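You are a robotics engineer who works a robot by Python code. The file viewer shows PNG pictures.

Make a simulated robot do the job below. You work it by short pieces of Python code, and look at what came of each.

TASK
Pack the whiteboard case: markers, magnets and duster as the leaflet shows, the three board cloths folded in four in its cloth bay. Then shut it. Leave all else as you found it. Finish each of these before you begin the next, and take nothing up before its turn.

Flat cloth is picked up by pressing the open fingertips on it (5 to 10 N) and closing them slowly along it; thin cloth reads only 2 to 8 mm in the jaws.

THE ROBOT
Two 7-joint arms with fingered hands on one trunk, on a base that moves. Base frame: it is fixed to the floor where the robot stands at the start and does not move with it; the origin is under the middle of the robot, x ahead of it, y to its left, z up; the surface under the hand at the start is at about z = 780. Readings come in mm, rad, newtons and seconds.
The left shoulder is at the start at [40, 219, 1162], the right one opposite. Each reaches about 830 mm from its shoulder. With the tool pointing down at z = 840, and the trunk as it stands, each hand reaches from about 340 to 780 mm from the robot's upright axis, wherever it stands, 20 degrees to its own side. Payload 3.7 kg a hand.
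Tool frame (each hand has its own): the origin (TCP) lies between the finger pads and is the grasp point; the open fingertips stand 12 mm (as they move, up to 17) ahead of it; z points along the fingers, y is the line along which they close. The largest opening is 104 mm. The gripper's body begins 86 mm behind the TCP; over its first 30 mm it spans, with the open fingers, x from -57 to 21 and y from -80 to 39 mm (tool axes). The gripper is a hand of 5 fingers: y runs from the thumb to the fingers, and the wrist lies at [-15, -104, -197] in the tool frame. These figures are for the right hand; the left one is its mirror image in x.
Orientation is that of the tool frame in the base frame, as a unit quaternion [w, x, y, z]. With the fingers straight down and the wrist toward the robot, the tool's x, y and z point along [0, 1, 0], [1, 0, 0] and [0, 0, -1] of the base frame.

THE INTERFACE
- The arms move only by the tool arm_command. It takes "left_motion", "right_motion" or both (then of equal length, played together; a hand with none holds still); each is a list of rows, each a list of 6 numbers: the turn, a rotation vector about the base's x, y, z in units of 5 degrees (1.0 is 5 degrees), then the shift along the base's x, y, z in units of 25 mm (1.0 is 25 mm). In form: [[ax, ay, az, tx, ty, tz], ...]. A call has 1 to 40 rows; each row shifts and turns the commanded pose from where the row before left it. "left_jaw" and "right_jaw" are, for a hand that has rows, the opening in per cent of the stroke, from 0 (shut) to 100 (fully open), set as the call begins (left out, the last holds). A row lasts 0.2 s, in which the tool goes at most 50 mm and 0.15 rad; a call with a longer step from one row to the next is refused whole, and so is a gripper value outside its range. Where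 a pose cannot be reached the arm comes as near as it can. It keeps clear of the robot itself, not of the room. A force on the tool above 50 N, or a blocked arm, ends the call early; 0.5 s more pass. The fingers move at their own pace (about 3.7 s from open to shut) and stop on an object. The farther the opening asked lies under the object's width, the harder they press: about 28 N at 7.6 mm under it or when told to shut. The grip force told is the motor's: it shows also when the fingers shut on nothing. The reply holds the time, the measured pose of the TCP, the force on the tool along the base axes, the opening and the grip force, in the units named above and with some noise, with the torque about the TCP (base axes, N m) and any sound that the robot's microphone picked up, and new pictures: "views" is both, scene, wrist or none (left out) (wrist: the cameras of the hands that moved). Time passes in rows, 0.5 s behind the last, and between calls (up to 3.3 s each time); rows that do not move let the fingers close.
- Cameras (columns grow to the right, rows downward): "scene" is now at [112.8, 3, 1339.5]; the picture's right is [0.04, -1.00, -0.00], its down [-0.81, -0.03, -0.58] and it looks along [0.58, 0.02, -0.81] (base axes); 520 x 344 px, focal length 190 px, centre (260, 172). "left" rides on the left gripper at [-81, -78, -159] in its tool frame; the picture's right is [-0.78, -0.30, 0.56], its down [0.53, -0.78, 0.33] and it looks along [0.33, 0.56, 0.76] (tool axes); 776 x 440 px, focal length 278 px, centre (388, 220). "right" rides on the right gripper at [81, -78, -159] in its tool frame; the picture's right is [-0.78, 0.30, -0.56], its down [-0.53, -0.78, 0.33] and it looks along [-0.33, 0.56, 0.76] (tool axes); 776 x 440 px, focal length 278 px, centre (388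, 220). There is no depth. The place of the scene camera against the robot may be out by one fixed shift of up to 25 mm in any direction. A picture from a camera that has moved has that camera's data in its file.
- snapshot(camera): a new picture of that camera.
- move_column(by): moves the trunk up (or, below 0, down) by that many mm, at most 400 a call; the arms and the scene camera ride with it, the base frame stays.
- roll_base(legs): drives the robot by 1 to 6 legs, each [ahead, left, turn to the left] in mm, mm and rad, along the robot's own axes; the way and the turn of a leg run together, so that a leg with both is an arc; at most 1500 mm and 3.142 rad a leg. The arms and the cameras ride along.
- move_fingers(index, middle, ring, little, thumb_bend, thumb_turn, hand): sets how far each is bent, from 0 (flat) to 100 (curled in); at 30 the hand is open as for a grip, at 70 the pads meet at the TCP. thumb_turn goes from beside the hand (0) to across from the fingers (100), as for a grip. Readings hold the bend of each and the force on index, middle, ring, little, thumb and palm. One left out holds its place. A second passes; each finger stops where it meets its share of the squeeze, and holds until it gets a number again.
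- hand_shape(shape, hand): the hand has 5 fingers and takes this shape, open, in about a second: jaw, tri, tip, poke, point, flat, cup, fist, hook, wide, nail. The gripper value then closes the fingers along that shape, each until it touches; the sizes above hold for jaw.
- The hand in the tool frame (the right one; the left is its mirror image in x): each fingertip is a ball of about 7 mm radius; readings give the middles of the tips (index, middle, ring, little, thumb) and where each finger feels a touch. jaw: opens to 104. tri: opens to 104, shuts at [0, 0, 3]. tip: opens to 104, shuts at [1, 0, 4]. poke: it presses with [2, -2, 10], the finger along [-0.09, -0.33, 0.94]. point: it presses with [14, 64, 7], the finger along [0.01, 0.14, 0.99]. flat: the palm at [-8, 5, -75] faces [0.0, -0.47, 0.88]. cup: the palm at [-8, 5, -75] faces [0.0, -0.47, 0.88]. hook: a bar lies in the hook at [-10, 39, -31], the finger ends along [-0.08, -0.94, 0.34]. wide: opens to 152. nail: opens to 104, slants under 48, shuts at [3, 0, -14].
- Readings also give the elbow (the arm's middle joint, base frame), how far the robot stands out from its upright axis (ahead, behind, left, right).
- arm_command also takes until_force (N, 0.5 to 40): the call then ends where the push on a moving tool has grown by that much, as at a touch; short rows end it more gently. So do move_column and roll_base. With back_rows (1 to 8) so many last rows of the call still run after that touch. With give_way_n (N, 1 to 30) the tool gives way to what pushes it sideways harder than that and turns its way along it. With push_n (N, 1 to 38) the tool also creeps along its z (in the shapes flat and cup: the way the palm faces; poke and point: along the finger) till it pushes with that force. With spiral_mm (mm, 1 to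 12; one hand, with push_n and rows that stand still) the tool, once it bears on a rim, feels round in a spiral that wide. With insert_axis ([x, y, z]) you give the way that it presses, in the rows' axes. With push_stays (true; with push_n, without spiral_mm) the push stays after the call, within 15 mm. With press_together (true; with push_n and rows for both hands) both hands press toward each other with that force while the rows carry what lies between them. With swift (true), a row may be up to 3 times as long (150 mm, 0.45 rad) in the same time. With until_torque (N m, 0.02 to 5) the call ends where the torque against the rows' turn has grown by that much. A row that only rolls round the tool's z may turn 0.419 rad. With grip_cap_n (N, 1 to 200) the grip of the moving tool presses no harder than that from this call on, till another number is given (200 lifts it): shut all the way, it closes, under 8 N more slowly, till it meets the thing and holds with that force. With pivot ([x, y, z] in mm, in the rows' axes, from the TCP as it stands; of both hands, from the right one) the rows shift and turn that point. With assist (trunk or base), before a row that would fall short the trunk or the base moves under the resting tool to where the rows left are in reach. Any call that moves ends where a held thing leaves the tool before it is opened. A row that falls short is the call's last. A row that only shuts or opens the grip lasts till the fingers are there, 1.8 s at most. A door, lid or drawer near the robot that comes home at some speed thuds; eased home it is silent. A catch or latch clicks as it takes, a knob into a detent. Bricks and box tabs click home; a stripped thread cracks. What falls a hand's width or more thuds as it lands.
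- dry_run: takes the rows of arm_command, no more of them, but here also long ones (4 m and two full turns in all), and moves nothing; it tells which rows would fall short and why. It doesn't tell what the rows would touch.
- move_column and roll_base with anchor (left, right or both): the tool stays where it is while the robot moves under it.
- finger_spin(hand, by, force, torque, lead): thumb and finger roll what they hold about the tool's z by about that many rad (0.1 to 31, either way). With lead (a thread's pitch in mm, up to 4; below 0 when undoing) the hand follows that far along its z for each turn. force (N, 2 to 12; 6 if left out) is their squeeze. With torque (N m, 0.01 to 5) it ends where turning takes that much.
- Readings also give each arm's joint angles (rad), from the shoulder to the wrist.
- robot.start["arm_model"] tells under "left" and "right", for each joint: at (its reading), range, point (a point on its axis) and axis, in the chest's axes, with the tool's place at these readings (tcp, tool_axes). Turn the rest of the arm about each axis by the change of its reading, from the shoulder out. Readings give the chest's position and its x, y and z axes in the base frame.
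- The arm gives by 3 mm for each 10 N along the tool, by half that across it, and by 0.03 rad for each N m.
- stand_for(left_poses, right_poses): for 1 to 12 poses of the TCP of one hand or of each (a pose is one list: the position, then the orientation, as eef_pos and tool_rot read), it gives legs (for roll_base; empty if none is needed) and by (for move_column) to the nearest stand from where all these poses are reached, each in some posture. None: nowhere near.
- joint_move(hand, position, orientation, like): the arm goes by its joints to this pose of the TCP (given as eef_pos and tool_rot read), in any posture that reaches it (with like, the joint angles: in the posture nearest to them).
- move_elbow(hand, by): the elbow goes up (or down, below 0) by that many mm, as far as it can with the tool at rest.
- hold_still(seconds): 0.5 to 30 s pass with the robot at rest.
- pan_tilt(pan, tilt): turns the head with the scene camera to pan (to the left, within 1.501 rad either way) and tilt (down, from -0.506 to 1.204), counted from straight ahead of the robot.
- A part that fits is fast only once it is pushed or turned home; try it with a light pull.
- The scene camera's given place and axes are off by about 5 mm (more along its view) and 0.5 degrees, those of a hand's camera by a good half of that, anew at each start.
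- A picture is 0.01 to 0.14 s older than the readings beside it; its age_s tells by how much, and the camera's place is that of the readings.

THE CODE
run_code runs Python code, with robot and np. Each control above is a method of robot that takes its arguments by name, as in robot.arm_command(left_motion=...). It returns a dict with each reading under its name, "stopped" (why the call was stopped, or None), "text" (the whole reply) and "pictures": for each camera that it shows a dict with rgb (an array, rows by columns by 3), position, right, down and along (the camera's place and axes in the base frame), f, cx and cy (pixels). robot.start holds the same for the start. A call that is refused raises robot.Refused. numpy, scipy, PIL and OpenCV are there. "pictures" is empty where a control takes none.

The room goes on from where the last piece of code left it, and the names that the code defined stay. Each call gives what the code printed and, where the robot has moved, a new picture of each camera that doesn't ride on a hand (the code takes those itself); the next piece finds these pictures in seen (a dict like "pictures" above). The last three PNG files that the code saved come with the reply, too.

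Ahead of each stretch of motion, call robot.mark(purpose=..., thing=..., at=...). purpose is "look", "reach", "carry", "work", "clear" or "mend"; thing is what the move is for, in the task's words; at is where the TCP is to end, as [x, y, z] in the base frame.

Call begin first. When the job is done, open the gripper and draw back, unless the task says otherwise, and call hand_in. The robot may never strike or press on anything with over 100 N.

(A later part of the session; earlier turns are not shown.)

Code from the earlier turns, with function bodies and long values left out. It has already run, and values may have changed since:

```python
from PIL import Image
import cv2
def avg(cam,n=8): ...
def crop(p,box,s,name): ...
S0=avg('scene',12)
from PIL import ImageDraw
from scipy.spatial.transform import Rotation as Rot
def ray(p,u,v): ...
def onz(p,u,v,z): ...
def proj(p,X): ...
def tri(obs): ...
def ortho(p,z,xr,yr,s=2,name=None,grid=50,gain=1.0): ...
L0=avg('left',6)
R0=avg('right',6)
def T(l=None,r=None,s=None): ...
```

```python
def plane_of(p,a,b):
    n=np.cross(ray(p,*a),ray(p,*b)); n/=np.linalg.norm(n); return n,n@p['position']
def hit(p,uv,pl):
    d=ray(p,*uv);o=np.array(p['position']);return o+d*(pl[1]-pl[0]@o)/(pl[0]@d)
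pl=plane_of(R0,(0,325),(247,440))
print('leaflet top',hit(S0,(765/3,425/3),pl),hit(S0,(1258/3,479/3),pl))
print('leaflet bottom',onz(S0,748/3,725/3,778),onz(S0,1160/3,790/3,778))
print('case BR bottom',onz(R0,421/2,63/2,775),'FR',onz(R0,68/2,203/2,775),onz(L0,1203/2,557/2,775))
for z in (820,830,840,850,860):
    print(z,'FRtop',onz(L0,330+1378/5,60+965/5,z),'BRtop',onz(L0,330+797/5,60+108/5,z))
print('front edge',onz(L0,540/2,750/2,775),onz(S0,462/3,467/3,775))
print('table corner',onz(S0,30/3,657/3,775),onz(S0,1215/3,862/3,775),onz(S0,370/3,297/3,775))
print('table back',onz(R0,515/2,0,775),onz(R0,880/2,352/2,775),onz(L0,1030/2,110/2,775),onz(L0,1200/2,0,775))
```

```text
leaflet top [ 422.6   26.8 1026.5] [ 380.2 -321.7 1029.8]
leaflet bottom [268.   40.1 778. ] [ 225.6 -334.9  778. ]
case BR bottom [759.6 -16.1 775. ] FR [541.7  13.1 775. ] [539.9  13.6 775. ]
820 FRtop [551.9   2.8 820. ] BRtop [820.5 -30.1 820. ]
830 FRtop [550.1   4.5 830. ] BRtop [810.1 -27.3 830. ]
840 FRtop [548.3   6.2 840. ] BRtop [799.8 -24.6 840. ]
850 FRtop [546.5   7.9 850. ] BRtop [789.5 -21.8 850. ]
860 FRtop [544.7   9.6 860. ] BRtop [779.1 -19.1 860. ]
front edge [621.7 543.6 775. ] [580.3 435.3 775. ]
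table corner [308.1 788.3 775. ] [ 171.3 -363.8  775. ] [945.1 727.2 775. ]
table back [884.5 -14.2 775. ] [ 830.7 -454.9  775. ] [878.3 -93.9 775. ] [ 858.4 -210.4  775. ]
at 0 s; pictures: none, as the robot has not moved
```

```python
from scipy.optimize import least_squares
AM=robot.start['arm_model']
def q2R(q): return Rot.from_quat([q[1],q[2],q[3],q[0]]).as_matrix()
def R2q(R):
    q=Rot.from_matrix(R).as_quat(); return [float(q[3]),float(q[0]),float(q[1]),float(q[2])]
MOD={h:dict(at=np.array(AM[h]['at']),rng=np.array(AM[h]['range']),pt=np.array(AM[h]['point']),ax=np.array(AM[h]['axis'])/np.linalg.norm(AM[h]['axis'],axis=1)[:,None],tcp=np.array(AM[h]['tcp']),R=np.array(AM[h]['tool_axes']).T) for h in('left','right')}
def rodr(a,t):
    K=np.array([[0,-a[2],a[1]],[a[2],0,-a[0]],[-a[1],a[0],0]]);return np.eye(3)+np.sin(t)*K+(1-np.cos(t))*K@K
def fk(h,q,chest):
    m=MOD[h];R=chest[1].copy();t=np.array(chest[0],float);pts=[];axs=[]
    for i in range(7):
        pts.append(R@m['pt'][i]+t);axs.append(R@m['ax'][i])
        Ri=rodr(m['ax'][i],q[i]-m['at'][i]); t=t+R@(m['pt'][i]-Ri@m['pt'][i]); R=R@Ri
    return R@m['tcp']+t,R@m['R'],np.array(pts),np.array(axs)
def Rz(d): return Rot.from_euler('z',d,degrees=True).as_matrix()
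def Rx(d): return Rot.from_euler('x',d,degrees=True).as_matrix()
def Ry(d): return Rot.from_euler('y',d,degrees=True).as_matrix()
RD=np.array([[0,1,0],[1,0,0],[0,0,-1.]]).T
def chest_of(r): return (np.array(r['chest position']),np.array(r['chest axes']).T)
st=robot.start
for h in('left','right'):
    p,R,pts,ax=fk(h,st[h+'_joint angles'],chest_of(st)); print(p,st[h+'_eef_pos']); print(pts)
    print('wrist in tool',R.T@(pts[5]-p),'ax7',np.round(R.T@ax[6],3).tolist())
# insert level
for z in (790,800,810,820,830,840,850):
    print(z,'inner corner',onz(L0,330+822/5,60+225/5,z),'redwell',onz(L0,330+538/5,60+510/5,z),onz(S0,732/3,361/3,z))
for z in (870,875,880): print(z,'inner top corner',onz(L0,330+790/5,60+135/5,z),onz(L0,330+1315/5,60+965/5,z))
for nm,ps in [('green mag',[823,-52,790]),('far',[900,-52,790]),('far2',[950,150,790]),('far3',[1000,150,790])]:
    for h in('left','right'):
        r=robot.stand_for(**{h+'_poses':[ps+R2q(RD)]}); print(nm,h,r['text'])
```

```text
[569.8 138.  977.7] [572.1, 137.1, 976.3]
[[  40.1  150.9 1161.8]
 [  40.1  219.4 1161.8]
 [ 113.6  255.9 1113.7]
 [ 297.7  329.6 1011.7]
 [ 363.1  277.2 1058.3]
 [ 465.6  153.  1175.2]
 [ 498.6  152.9 1131.3]]
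wrist in tool [  15.  -104.5 -197.3] ax7 [-0.0, -0.602, -0.799]
[ 480.9 -302.4  972.2] [483.1, -303.6, 970.3]
[[  40.1 -150.4 1161.8]
 [  40.1 -218.9 1161.8]
 [  88.7 -251.3 1086.6]
 [ 218.4 -328.9  922.8]
 [ 280.3 -330.   995.8]
 [ 376.7 -317.3 1169.6]
 [ 409.7 -317.4 1125.6]]
wrist in tool [ -15.  -104.4 -197.2] ax7 [-0.0, 0.602, 0.799]
790 inner corner [806.4 -21.1 790. ] redwell [782.4  91.3 790. ] [785.8 100.6 790. ]
800 inner corner [797.4 -18.9 800. ] redwell [774.1  90.3 800. ] [773.6  98.9 800. ]
810 inner corner [788.4 -16.6 810. ] redwell [765.7  89.3 810. ] [761.3  97.1 810. ]
820 inner corner [779.3 -14.3 820. ] redwell [757.4  88.3 820. ] [749.1  95.3 820. ]
830 inner corner [770.3 -12.1 830. ] redwell [749.1  87.3 830. ] [736.8  93.5 830. ]
840 inner corner [761.3  -9.8 840. ] redwell [740.7  86.3 840. ] [724.6  91.8 840. ]
850 inner corner [752.2  -7.6 850. ] redwell [732.4  85.3 850. ] [712.3  90.  850. ]
870 inner top corner [763.1 -11.2 870. ] [546.9  18.1 870. ]
875 inner top corner [758. -10. 875.] [545.9  18.8 875. ]
880 inner top corner [753.   -8.7 880. ] [544.9  19.5 880. ]
green mag left legs: [[225.0, -75.0, 0.0], [0.0, 0.0, -0.262]]
by: 0.0
green mag right legs: [[225.0, 75.0, 0.0]]
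by: 0.0
far left legs: [[150.0, 0.0, 0.0], [0.0, 0.0, -1.047]]
by: 0.0
far right legs: [[300.0, 225.0, 0.0]]
by: 0.0
far2 left legs: [[225.0, 0.0, 0.0], [0.0, 0.0, -0.524]]
by: 0.0
far2 right legs: [[300.0, 450.0, 0.0], [0.0, 0.0, 0.262]]
by: 0.0
far3 left legs: [[225.0, 0.0, 0.0], [0.0, 0.0, -0.524]]
by: 0.0
far3 right legs: [[300.0, 450.0, 0.0], [0.0, 0.0, 0.262]]
by: 0.0
at 0 s; pictures: scene
```

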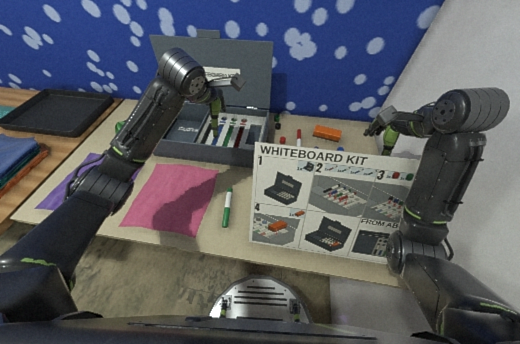

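```python
def chest_at(x,y,hd,z=1234.): return (np.array([x+2,y,z]),Rz(hd))
def jac(h,q,chest):
    p,R,pts,ax=fk(h,q,chest)
    J=np.zeros((6,7))
    for i in range(7): J[:3,i]=np.cross(ax[i],p-pts[i]); J[3:,i]=ax[i]*200
    return p,R,pts,J
def ik(h,p,R,chest,q0,it=60,margin=0.06):
    q=np.array(q0,float);lo=MOD[h]['rng'][:,0]+margin;hi=MOD[h]['rng'][:,1]-margin
    for k in range(it):
        pp,RR,pts,J=jac(h,q,chest)
        e=np.r_[p-pp,Rot.from_matrix(R@RR.T).as_rotvec()*200]
        if np.linalg.norm(e)<0.3: return q,True
        dq=J.T@np.linalg.solve(J@J.T+100*np.eye(6),e)
        blk=((q<=lo+1e-6)&(dq<0))|((q>=hi-1e-6)&(dq>0))
        if blk.any():
            J2=J.copy();J2[:,blk]=0; dq=J2.T@np.linalg.solve(J2@J2.T+100*np.eye(6),e)
        m=np.abs(dq).max()
        if m>0.4:dq*=0.4/m
        q=np.clip(q+dq,lo,hi)
    return q,False
# leaflet as point cloud
LT0=np.array([425,30,1030.]);LT1=np.array([374,-390,1030.]);LB0=np.array([270,45,778.]);LB1=np.array([219,-375,778.])
LEAF=np.array([(LT0*(1-a)+LT1*a)*(1-b)+(LB0*(1-a)+LB1*a)*b for a in np.linspace(0,1,29) for b in np.linspace(0,1,16)])
def segd(A,B,Pc):
    d=B-A;t=np.clip((Pc-A)@d/(d@d),0,1);return np.linalg.norm(Pc-(A+t[:,None]*d),axis=1).min()
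def leafclear(h,q,chest):
    p,R,pts,ax=fk(h,q,chest)
    return min(segd(pts[1],pts[3],LEAF)-55,segd(pts[3],pts[3]+1e-3,LEAF)-65,segd(pts[3],pts[5],LEAF)-48,segd(pts[5]-ax[5]*30,pts[5]+ax[5]*30,LEAF)-45)
def selfmotion(h,p,R,chest,q0,n=40,step=0.08):
    q,ok=ik(h,p,R,chest,q0)
    rs=np.random.RandomState(0);k=0
    while not ok and k<6:
        q,ok=ik(h,p,R,chest,np.array(q0)+rs.randn(7)*0.6);k+=1
    if not ok: return []
    out=[q]
    for sg in(1,-1):
        qq=q.copy();prev=None
        for i in range(n):
            J=jac(h,qq,chest)[3];nv=np.linalg.svd(J)[2][-1]
            if prev is None: nv=nv*sg*np.sign(nv[2])
            elif nv@prev<0: nv=-nv
            prev=nv
            q2,ok=ik(h,p,R,chest,qq+nv*step,it=8)
            if not ok or np.linalg.norm(q2-qq)<step*0.3:break
            qq=q2; out=out+[qq] if sg>0 else [qq]+out
    return out
TG={'blk pick':([553,-39,792],86),'red pick':([683,-143,792],-95),'blue pick':([584,-196,792],-103),
'red slot':([632,100,857],83),'blk slot':([648,229,857],83),'redmag':([685,-75,795],-7),'grnmag':([823,-52,795],-7),'blumag':([632,-303,795],-20),
'duster':([735,-262,800],-18),'pocket':([660,42,865],83),'wellblk':([757,215,865],-7)}
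qR=np.array([1.0,0.9,-0.6,1.5,0.5,-1.5,0.0])
for stand in [(100,100,0),(100,200,0),(150,130,-7),(150,250,-7)]:
    ch=chest_at(*stand); print(stand)
    for k,(p,ps) in TG.items():
        S=selfmotion('right',np.array(p,float),Rz(ps)@RD,ch,qR,step=0.15,n=25)
        if not S: print('  ',k,'none');continue
        c=[leafclear('right',q,ch) for q in S];ez=[fk('right',q,ch)[2][3][2] for q in S];i=int(np.argmax(c))
        print('  ',k,'best clr %.0f'%c[i],'elbow z range %.0f..%.0f'%(min(ez),max(ez)),'z for 25mm: ',min([round(e) for e,cc in zip(ez,c) if cc>25],default=None),np.round(S[i],2).tolist())
r=robot.dry_run(right_motion=[[0,0,0,0,0,2]]*2); print(r)
```

```text
(100, 100, 0)
   blk pick best clr 65 elbow z range 946..1207 z for 25mm:  1142 [1.52, 0.56, -2.39, 1.42, 2.8, -0.43, -1.65]
   red pick best clr 64 elbow z range 1047..1153 z for 25mm:  1118 [1.36, 0.02, -2.51, 0.57, 1.75, -1.31, 2.31]
   blue pick best clr -39 elbow z range 962..984 z for 25mm:  None [0.47, -0.08, 0.02, 1.26, -0.73, -1.84, 1.66]
   red slot best clr 124 elbow z range 1004..1226 z for 25mm:  1129 [1.59, 0.18, -2.33, 1.11, 2.8, -0.53, -1.3]
   blk slot best clr 90 elbow z range 1071..1182 z for 25mm:  1125 [1.44, -0.21, -2.29, 0.61, 2.78, -0.68, -1.17]
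   redmag best clr 81 elbow z range 955..1218 z for 25mm:  1128 [1.57, 0.32, -2.51, 1.33, 0.75, -0.59, 1.94]
   grnmag none
   blumag best clr 45 elbow z range 946..1221 z for 25mm:  1190 [1.58, 0.85, -2.5, 1.43, 0.56, -0.5, 1.88]
   duster best clr 93 elbow z range 1000..1197 z for 25mm:  1125 [1.49, 0.53, -2.51, 0.95, 1.22, -0.35, 1.38]
   pocket best clr 131 elbow z range 1021..1220 z for 25mm:  1125 [1.56, 0.27, -2.29, 1.01, 2.8, -0.68, -1.41]
   wellblk none
(100, 200, 0)
   blk pick best clr 48 elbow z range 954..1203 z for 25mm:  1167 [1.5, 0.76, -2.37, 1.34, 2.8, -0.62, -1.83]
   red pick best clr 71 elbow z range 1037..1162 z for 25mm:  1121 [1.39, 0.22, -2.51, 0.64, 1.69, -1.2, 2.22]
   blue pick best clr 73 elbow z range 964..1210 z for 25mm:  1146 [1.54, 0.54, -2.49, 1.23, 1.47, -1.21, 2.62]
   red slot best clr 117 elbow z range 995..1231 z for 25mm:  1120 [1.6, 0.41, -2.33, 1.19, 2.8, -0.6, -1.46]
   blk slot best clr 113 elbow z range 1025..1212 z for 25mm:  1119 [1.54, 0.08, -2.3, 0.95, 2.8, -0.6, -1.28]
   redmag best clr 70 elbow z range 956..1217 z for 25mm:  1145 [1.56, 0.54, -2.51, 1.32, 0.67, -0.45, 1.82]
   grnmag none
   blumag best clr 37 elbow z range 971..1212 z for 25mm:  1119 [1.27, 0.01, 2.01, 1.18, -0.69, -0.81, -1.4]
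   duster best clr 67 elbow z range 1039..1171 z for 25mm:  1126 [1.39, 0.6, -2.5, 0.65, 2.12, -0.26, 0.39]
   pocket best clr 121 elbow z range 1020..1219 z for 25mm:  1129 [1.56, 0.47, -2.28, 1.02, 2.8, -0.79, -1.56]
   wellblk best clr 115 elbow z range 1065..1206 z for 25mm:  1125 [1.53, -0.22, -2.5, 0.68, 1.58, -0.68, 1.34]
(150, 130, -7)
   blk pick best clr 69 elbow z range 938..1213 z for 25mm:  1143 [1.55, 0.53, -2.43, 1.52, 2.8, -0.4, -1.7]
   red pick best clr 99 elbow z range 1010..1180 z for 25mm:  1111 [1.44, 0.03, -2.51, 0.84, 1.66, -1.26, 2.44]
   blue pick best clr -39 elbow z range 949..967 z for 25mm:  None [0.39, -0.04, -0.13, 1.38, -0.64, -1.88, 1.64]
   red slot best clr 135 elbow z range 984..1241 z for 25mm:  1127 [1.63, 0.15, -2.36, 1.28, 2.8, -0.45, -1.33]
   blk slot best clr 122 elbow z range 1028..1212 z for 25mm:  1118 [1.54, -0.2, -2.32, 0.93, 2.77, -0.52, -1.13]
   redmag best clr 87 elbow z range 944..1222 z for 25mm:  1126 [1.58, 0.3, -2.5, 1.45, 0.62, -0.62, 1.99]
   grnmag best clr 51 elbow z range 1076..1133 z for 25mm:  1108 [1.29, -0.07, -2.48, 0.37, 1.88, -0.45, 0.71]
   blumag best clr 45 elbow z range 942..1222 z for 25mm:  1189 [1.59, 0.83, -2.51, 1.48, 0.49, -0.48, 1.87]
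   duster best clr 100 elbow z range 987..1205 z for 25mm:  1120 [1.52, 0.51, -2.51, 1.06, 1.06, -0.34, 1.48]
   pocket best clr 144 elbow z range 1000..1232 z for 25mm:  1122 [1.6, 0.26, -2.31, 1.18, 2.77, -0.61, -1.41]
   wellblk none
(150, 250, -7)
   blk pick best clr 48 elbow z range 951..1208 z for 25mm:  1178 [1.52, 0.75, -2.41, 1.36, 2.8, -0.66, -1.92]
   red pick best clr 92 elbow z range 1012..1180 z for 25mm:  1120 [1.44, 0.25, -2.51, 0.83, 1.58, -1.15, 2.29]
   blue pick best clr 74 elbow z range 957..1215 z for 25mm:  1151 [1.55, 0.55, -2.51, 1.3, 1.38, -1.18, 2.6]
   red slot best clr 123 elbow z range 979..1241 z for 25mm:  1119 [1.64, 0.42, -2.36, 1.32, 2.8, -0.58, -1.53]
   blk slot best clr 129 elbow z range 996..1232 z for 25mm:  1128 [1.6, 0.11, -2.34, 1.18, 2.8, -0.51, -1.32]
   redmag best clr 69 elbow z range 949..1220 z for 25mm:  1157 [1.57, 0.56, -2.51, 1.39, 0.56, -0.43, 1.82]
   grnmag best clr 21 elbow z range 1104..1110 z for 25mm:  None [1.21, 0.07, -2.42, 0.14, 2.37, -0.46, 0.06]
   blumag best clr 47 elbow z range 978..1208 z for 25mm:  1123 [1.29, 0.03, 2.02, 1.12, -0.73, -0.84, -1.48]
   duster best clr 67 elbow z range 1041..1169 z for 25mm:  1117 [1.39, 0.56, -2.51, 0.63, 2.39, -0.25, 0.06]
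   pocket best clr 128 elbow z range 1006..1229 z for 25mm:  1129 [1.6, 0.48, -2.31, 1.13, 2.8, -0.78, -1.63]
   wellblk best clr 155 elbow z range 1018..1242 z for 25mm:  1126 [1.64, -0.18, -2.48, 1.03, 1.33, -0.65, 1.6]
{'stopped': None, 'text': 'every row is in reach\nright fingertips at the last pose, as now bent (base frame): [[540.0, -298.0, 1068.0], [541.0, -315.0, 1067.0], [541.0, -332.0, 1071.0], [539.0, -347.0, 1090.0], [423.0, -303.0, 1070.0]]', 'every row is in reach': '', 'right fingertips at the last pose, as now bent (base frame)': [[540.0, -298.0, 1068.0], [541.0, -315.0, 1067.0], [541.0, -332.0, 1071.0], [539.0, -347.0, 1090.0], [423.0, -303.0, 1070.0]], 'pictures': {}}
at 0 s; pictures: scene
```

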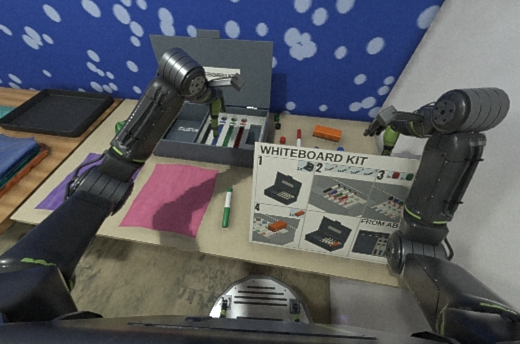

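```python
def brief(r,hs=('left','right')):
    s='t=%.1f stopped=%s base=%s chest=%s'%(r['time'],r['stopped'],r['robot x, y, heading'],r['chest position'])
    for h in hs:
        s+='\n %s pos=%s F=%s w=%.1f gf=%.1f ff=%s elbow=%s q=%s'%(h,r[h+'_eef_pos'],r[h+'_wrist_force'],r[h+'_grip_width'],r[h+'_gripper_force'],r[h+'_finger forces'],r[h+'_elbow'],r[h+'_joint angles'])
    known=set(robot.start.keys())
    ex={k:v for k,v in r.items() if k not in known}
    if ex: s+='\n extra: '+str(ex)
    print(s)
robot.mark(purpose='reach',thing='green marker',at=[372,115,790])
r=robot.move_column(by=72); brief(r)
r=robot.roll_base(legs=[[28,230,0]]); brief(r)
S1=avg('scene',8); crop(S1,(0,0,520,344),3,'a.png')
L1=avg('left',4); crop(L1,(0,0,776,440),2,'b.png')
R1=avg('right',4); crop(R1,(0,0,776,440),2,'c.png')
```

```text
t=1.4 stopped=None base=[1.2, -0.0, 0.005] chest=[3.4, -0.4, 1232.2]
 left pos=[572.1, 136.9, 1047.5] F=[-0.1, 0.2, 0.1] w=103.6 gf=0.0 ff=[0.0, 0.1, 0.0, 0.0, 0.0, 0.0] elbow=[298.1, 329.2, 1083.0] q=[0.991, 0.393, -0.674, 1.712, 0.525, -1.735, 0.679]
 right pos=[482.7, -303.1, 1041.4] F=[0.2, -0.3, -0.3] w=103.6 gf=0.1 ff=[0.0, 0.1, 0.1, 0.0, 0.0, 0.0] elbow=[218.1, -329.8, 994.1] q=[0.572, 0.349, 0.113, 2.056, 0.386, -1.993, 0.077]
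t=3.8 stopped=None base=[25.4, 236.6, 0.002] chest=[31.2, 231.7, 1232.2]
 left pos=[599.9, 369.1, 1047.5] F=[0.4, -0.1, -0.2] w=103.6 gf=0.1 ff=[0.0, 0.1, 0.0, 0.0, 0.0, 0.1] elbow=[325.1, 560.1, 1083.1] q=[0.993, 0.393, -0.672, 1.71, 0.525, -1.735, 0.679]
 right pos=[510.5, -71.2, 1042.2] F=[-0.1, -0.2, -0.3] w=103.6 gf=0.0 ff=[0.1, 0.0, 0.1, 0.1, 0.1, 0.0] elbow=[246.1, -99.2, 994.0] q=[0.574, 0.349, 0.113, 2.056, 0.386, -1.995, 0.077]
at 4 s; pictures: scene, a.png, b.png, c.png
```

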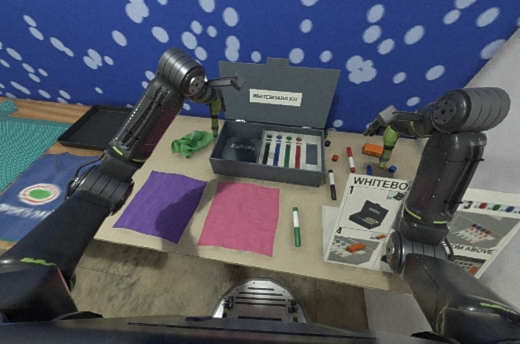

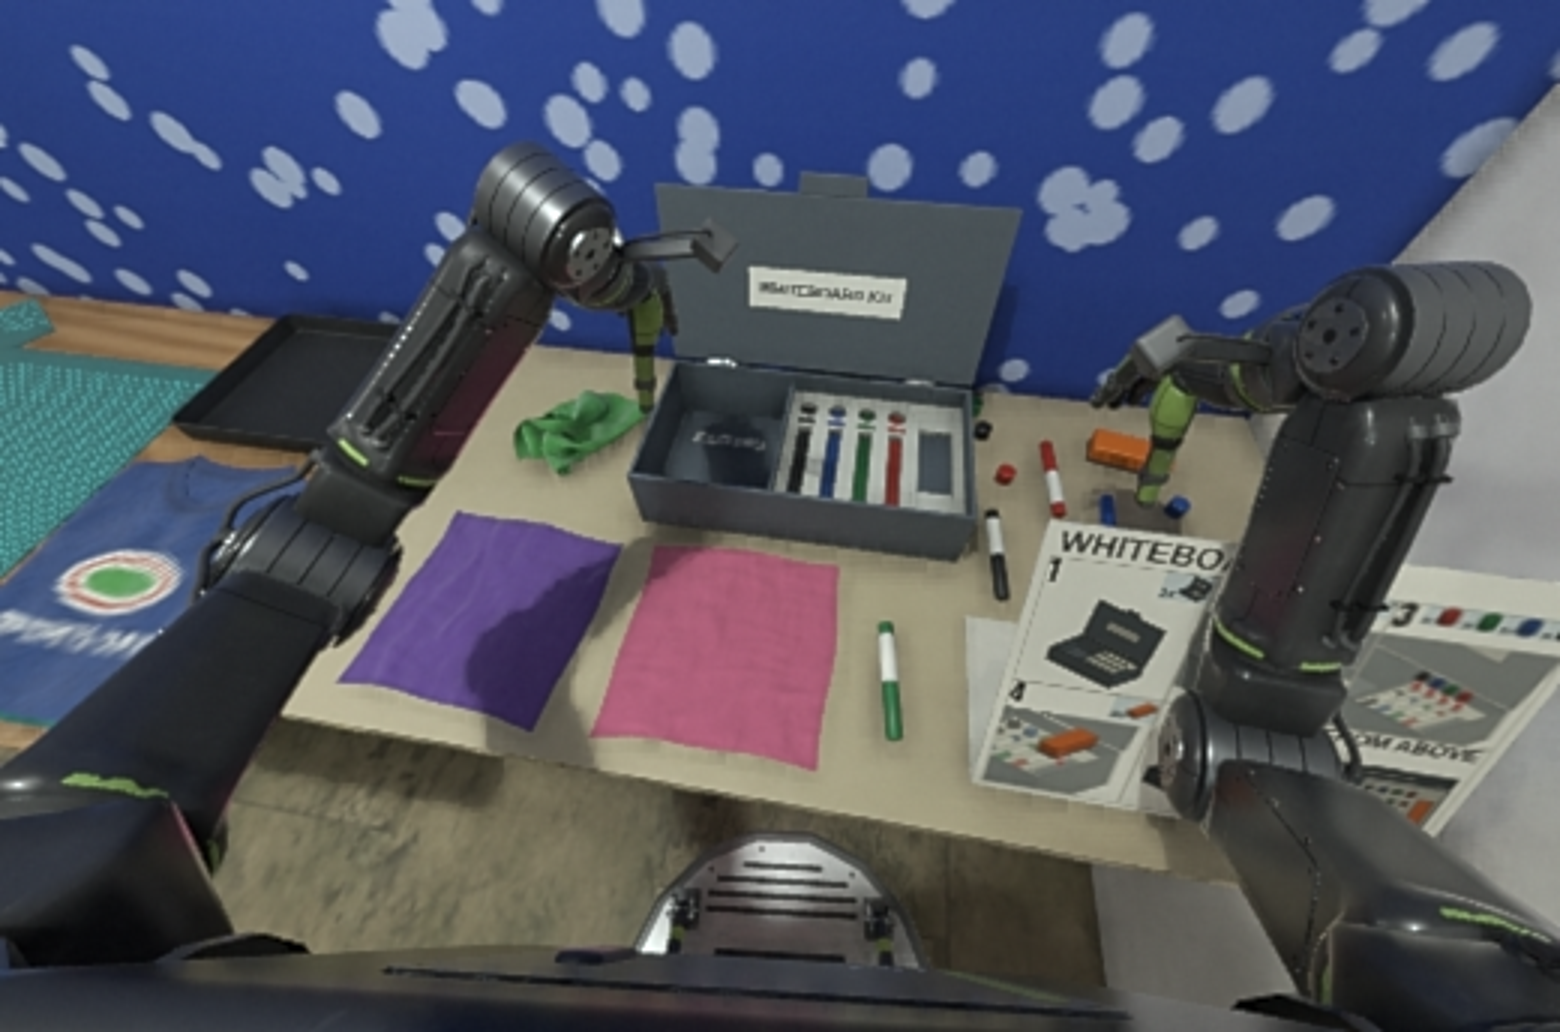

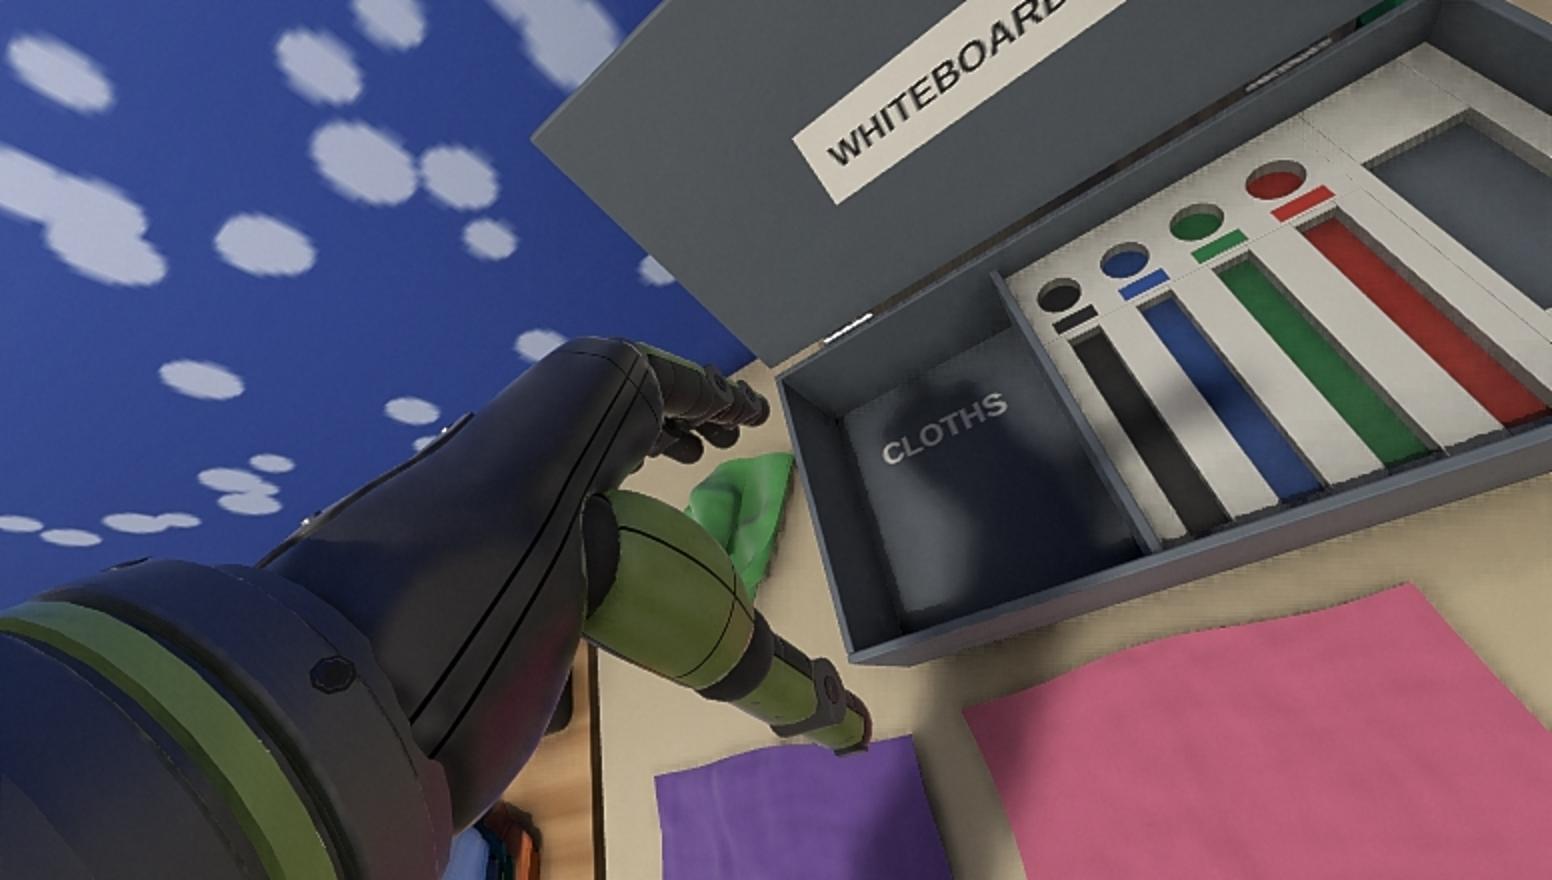

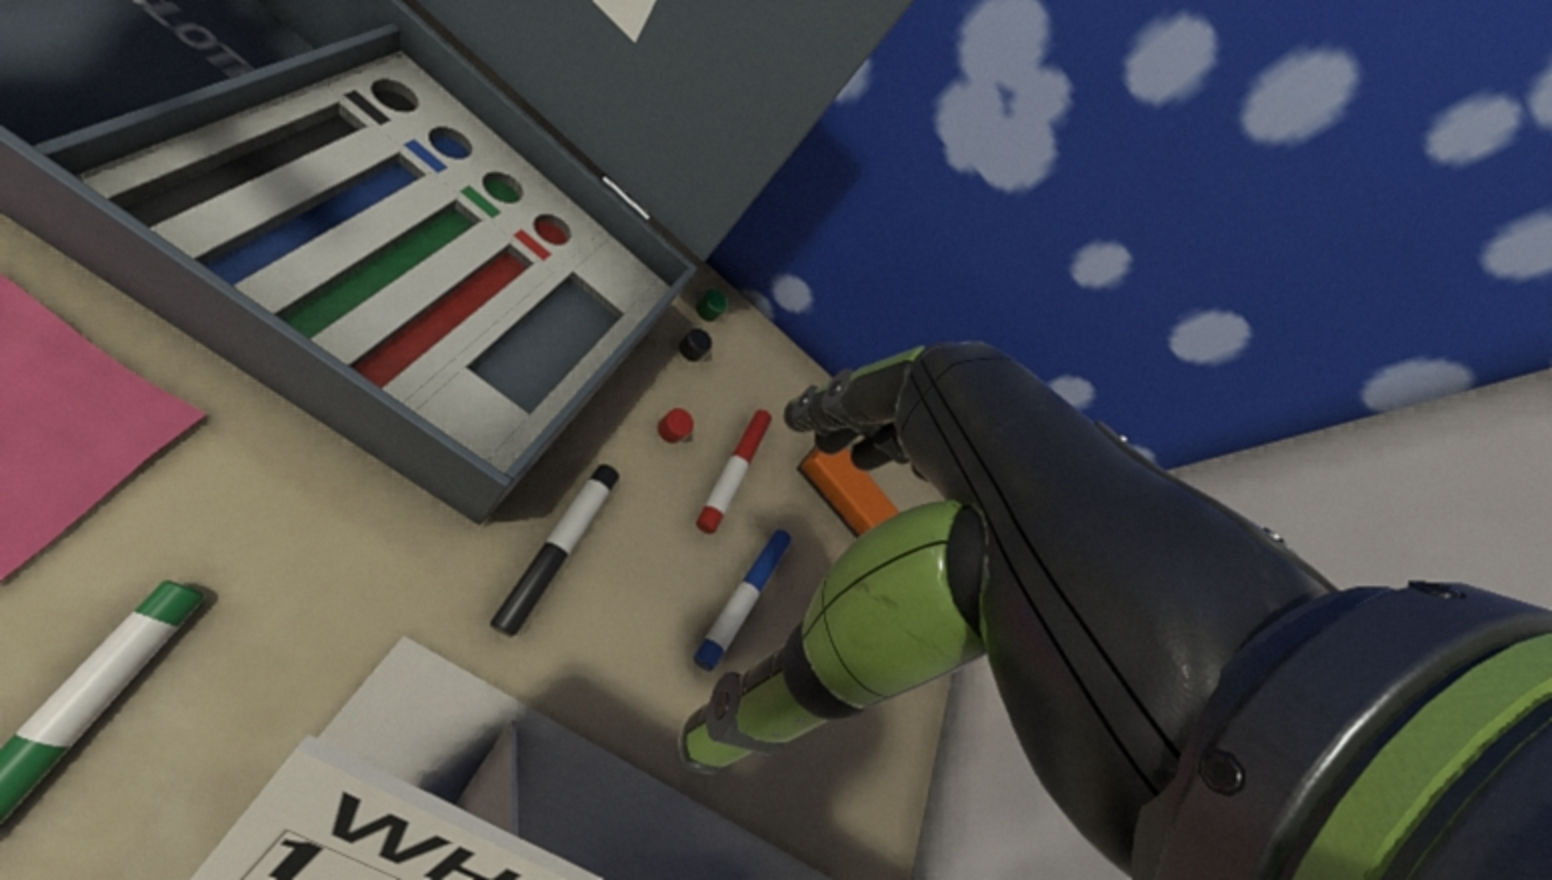

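```python
crop(L1,(380,0,776,340),4,'a.png')
crop(R1,(0,0,400,280),4,'b.png')
crop(S1,(160,50,400,270),6,'c.png')
```

```text
at 4 s; pictures: a.png, b.png, c.png
```

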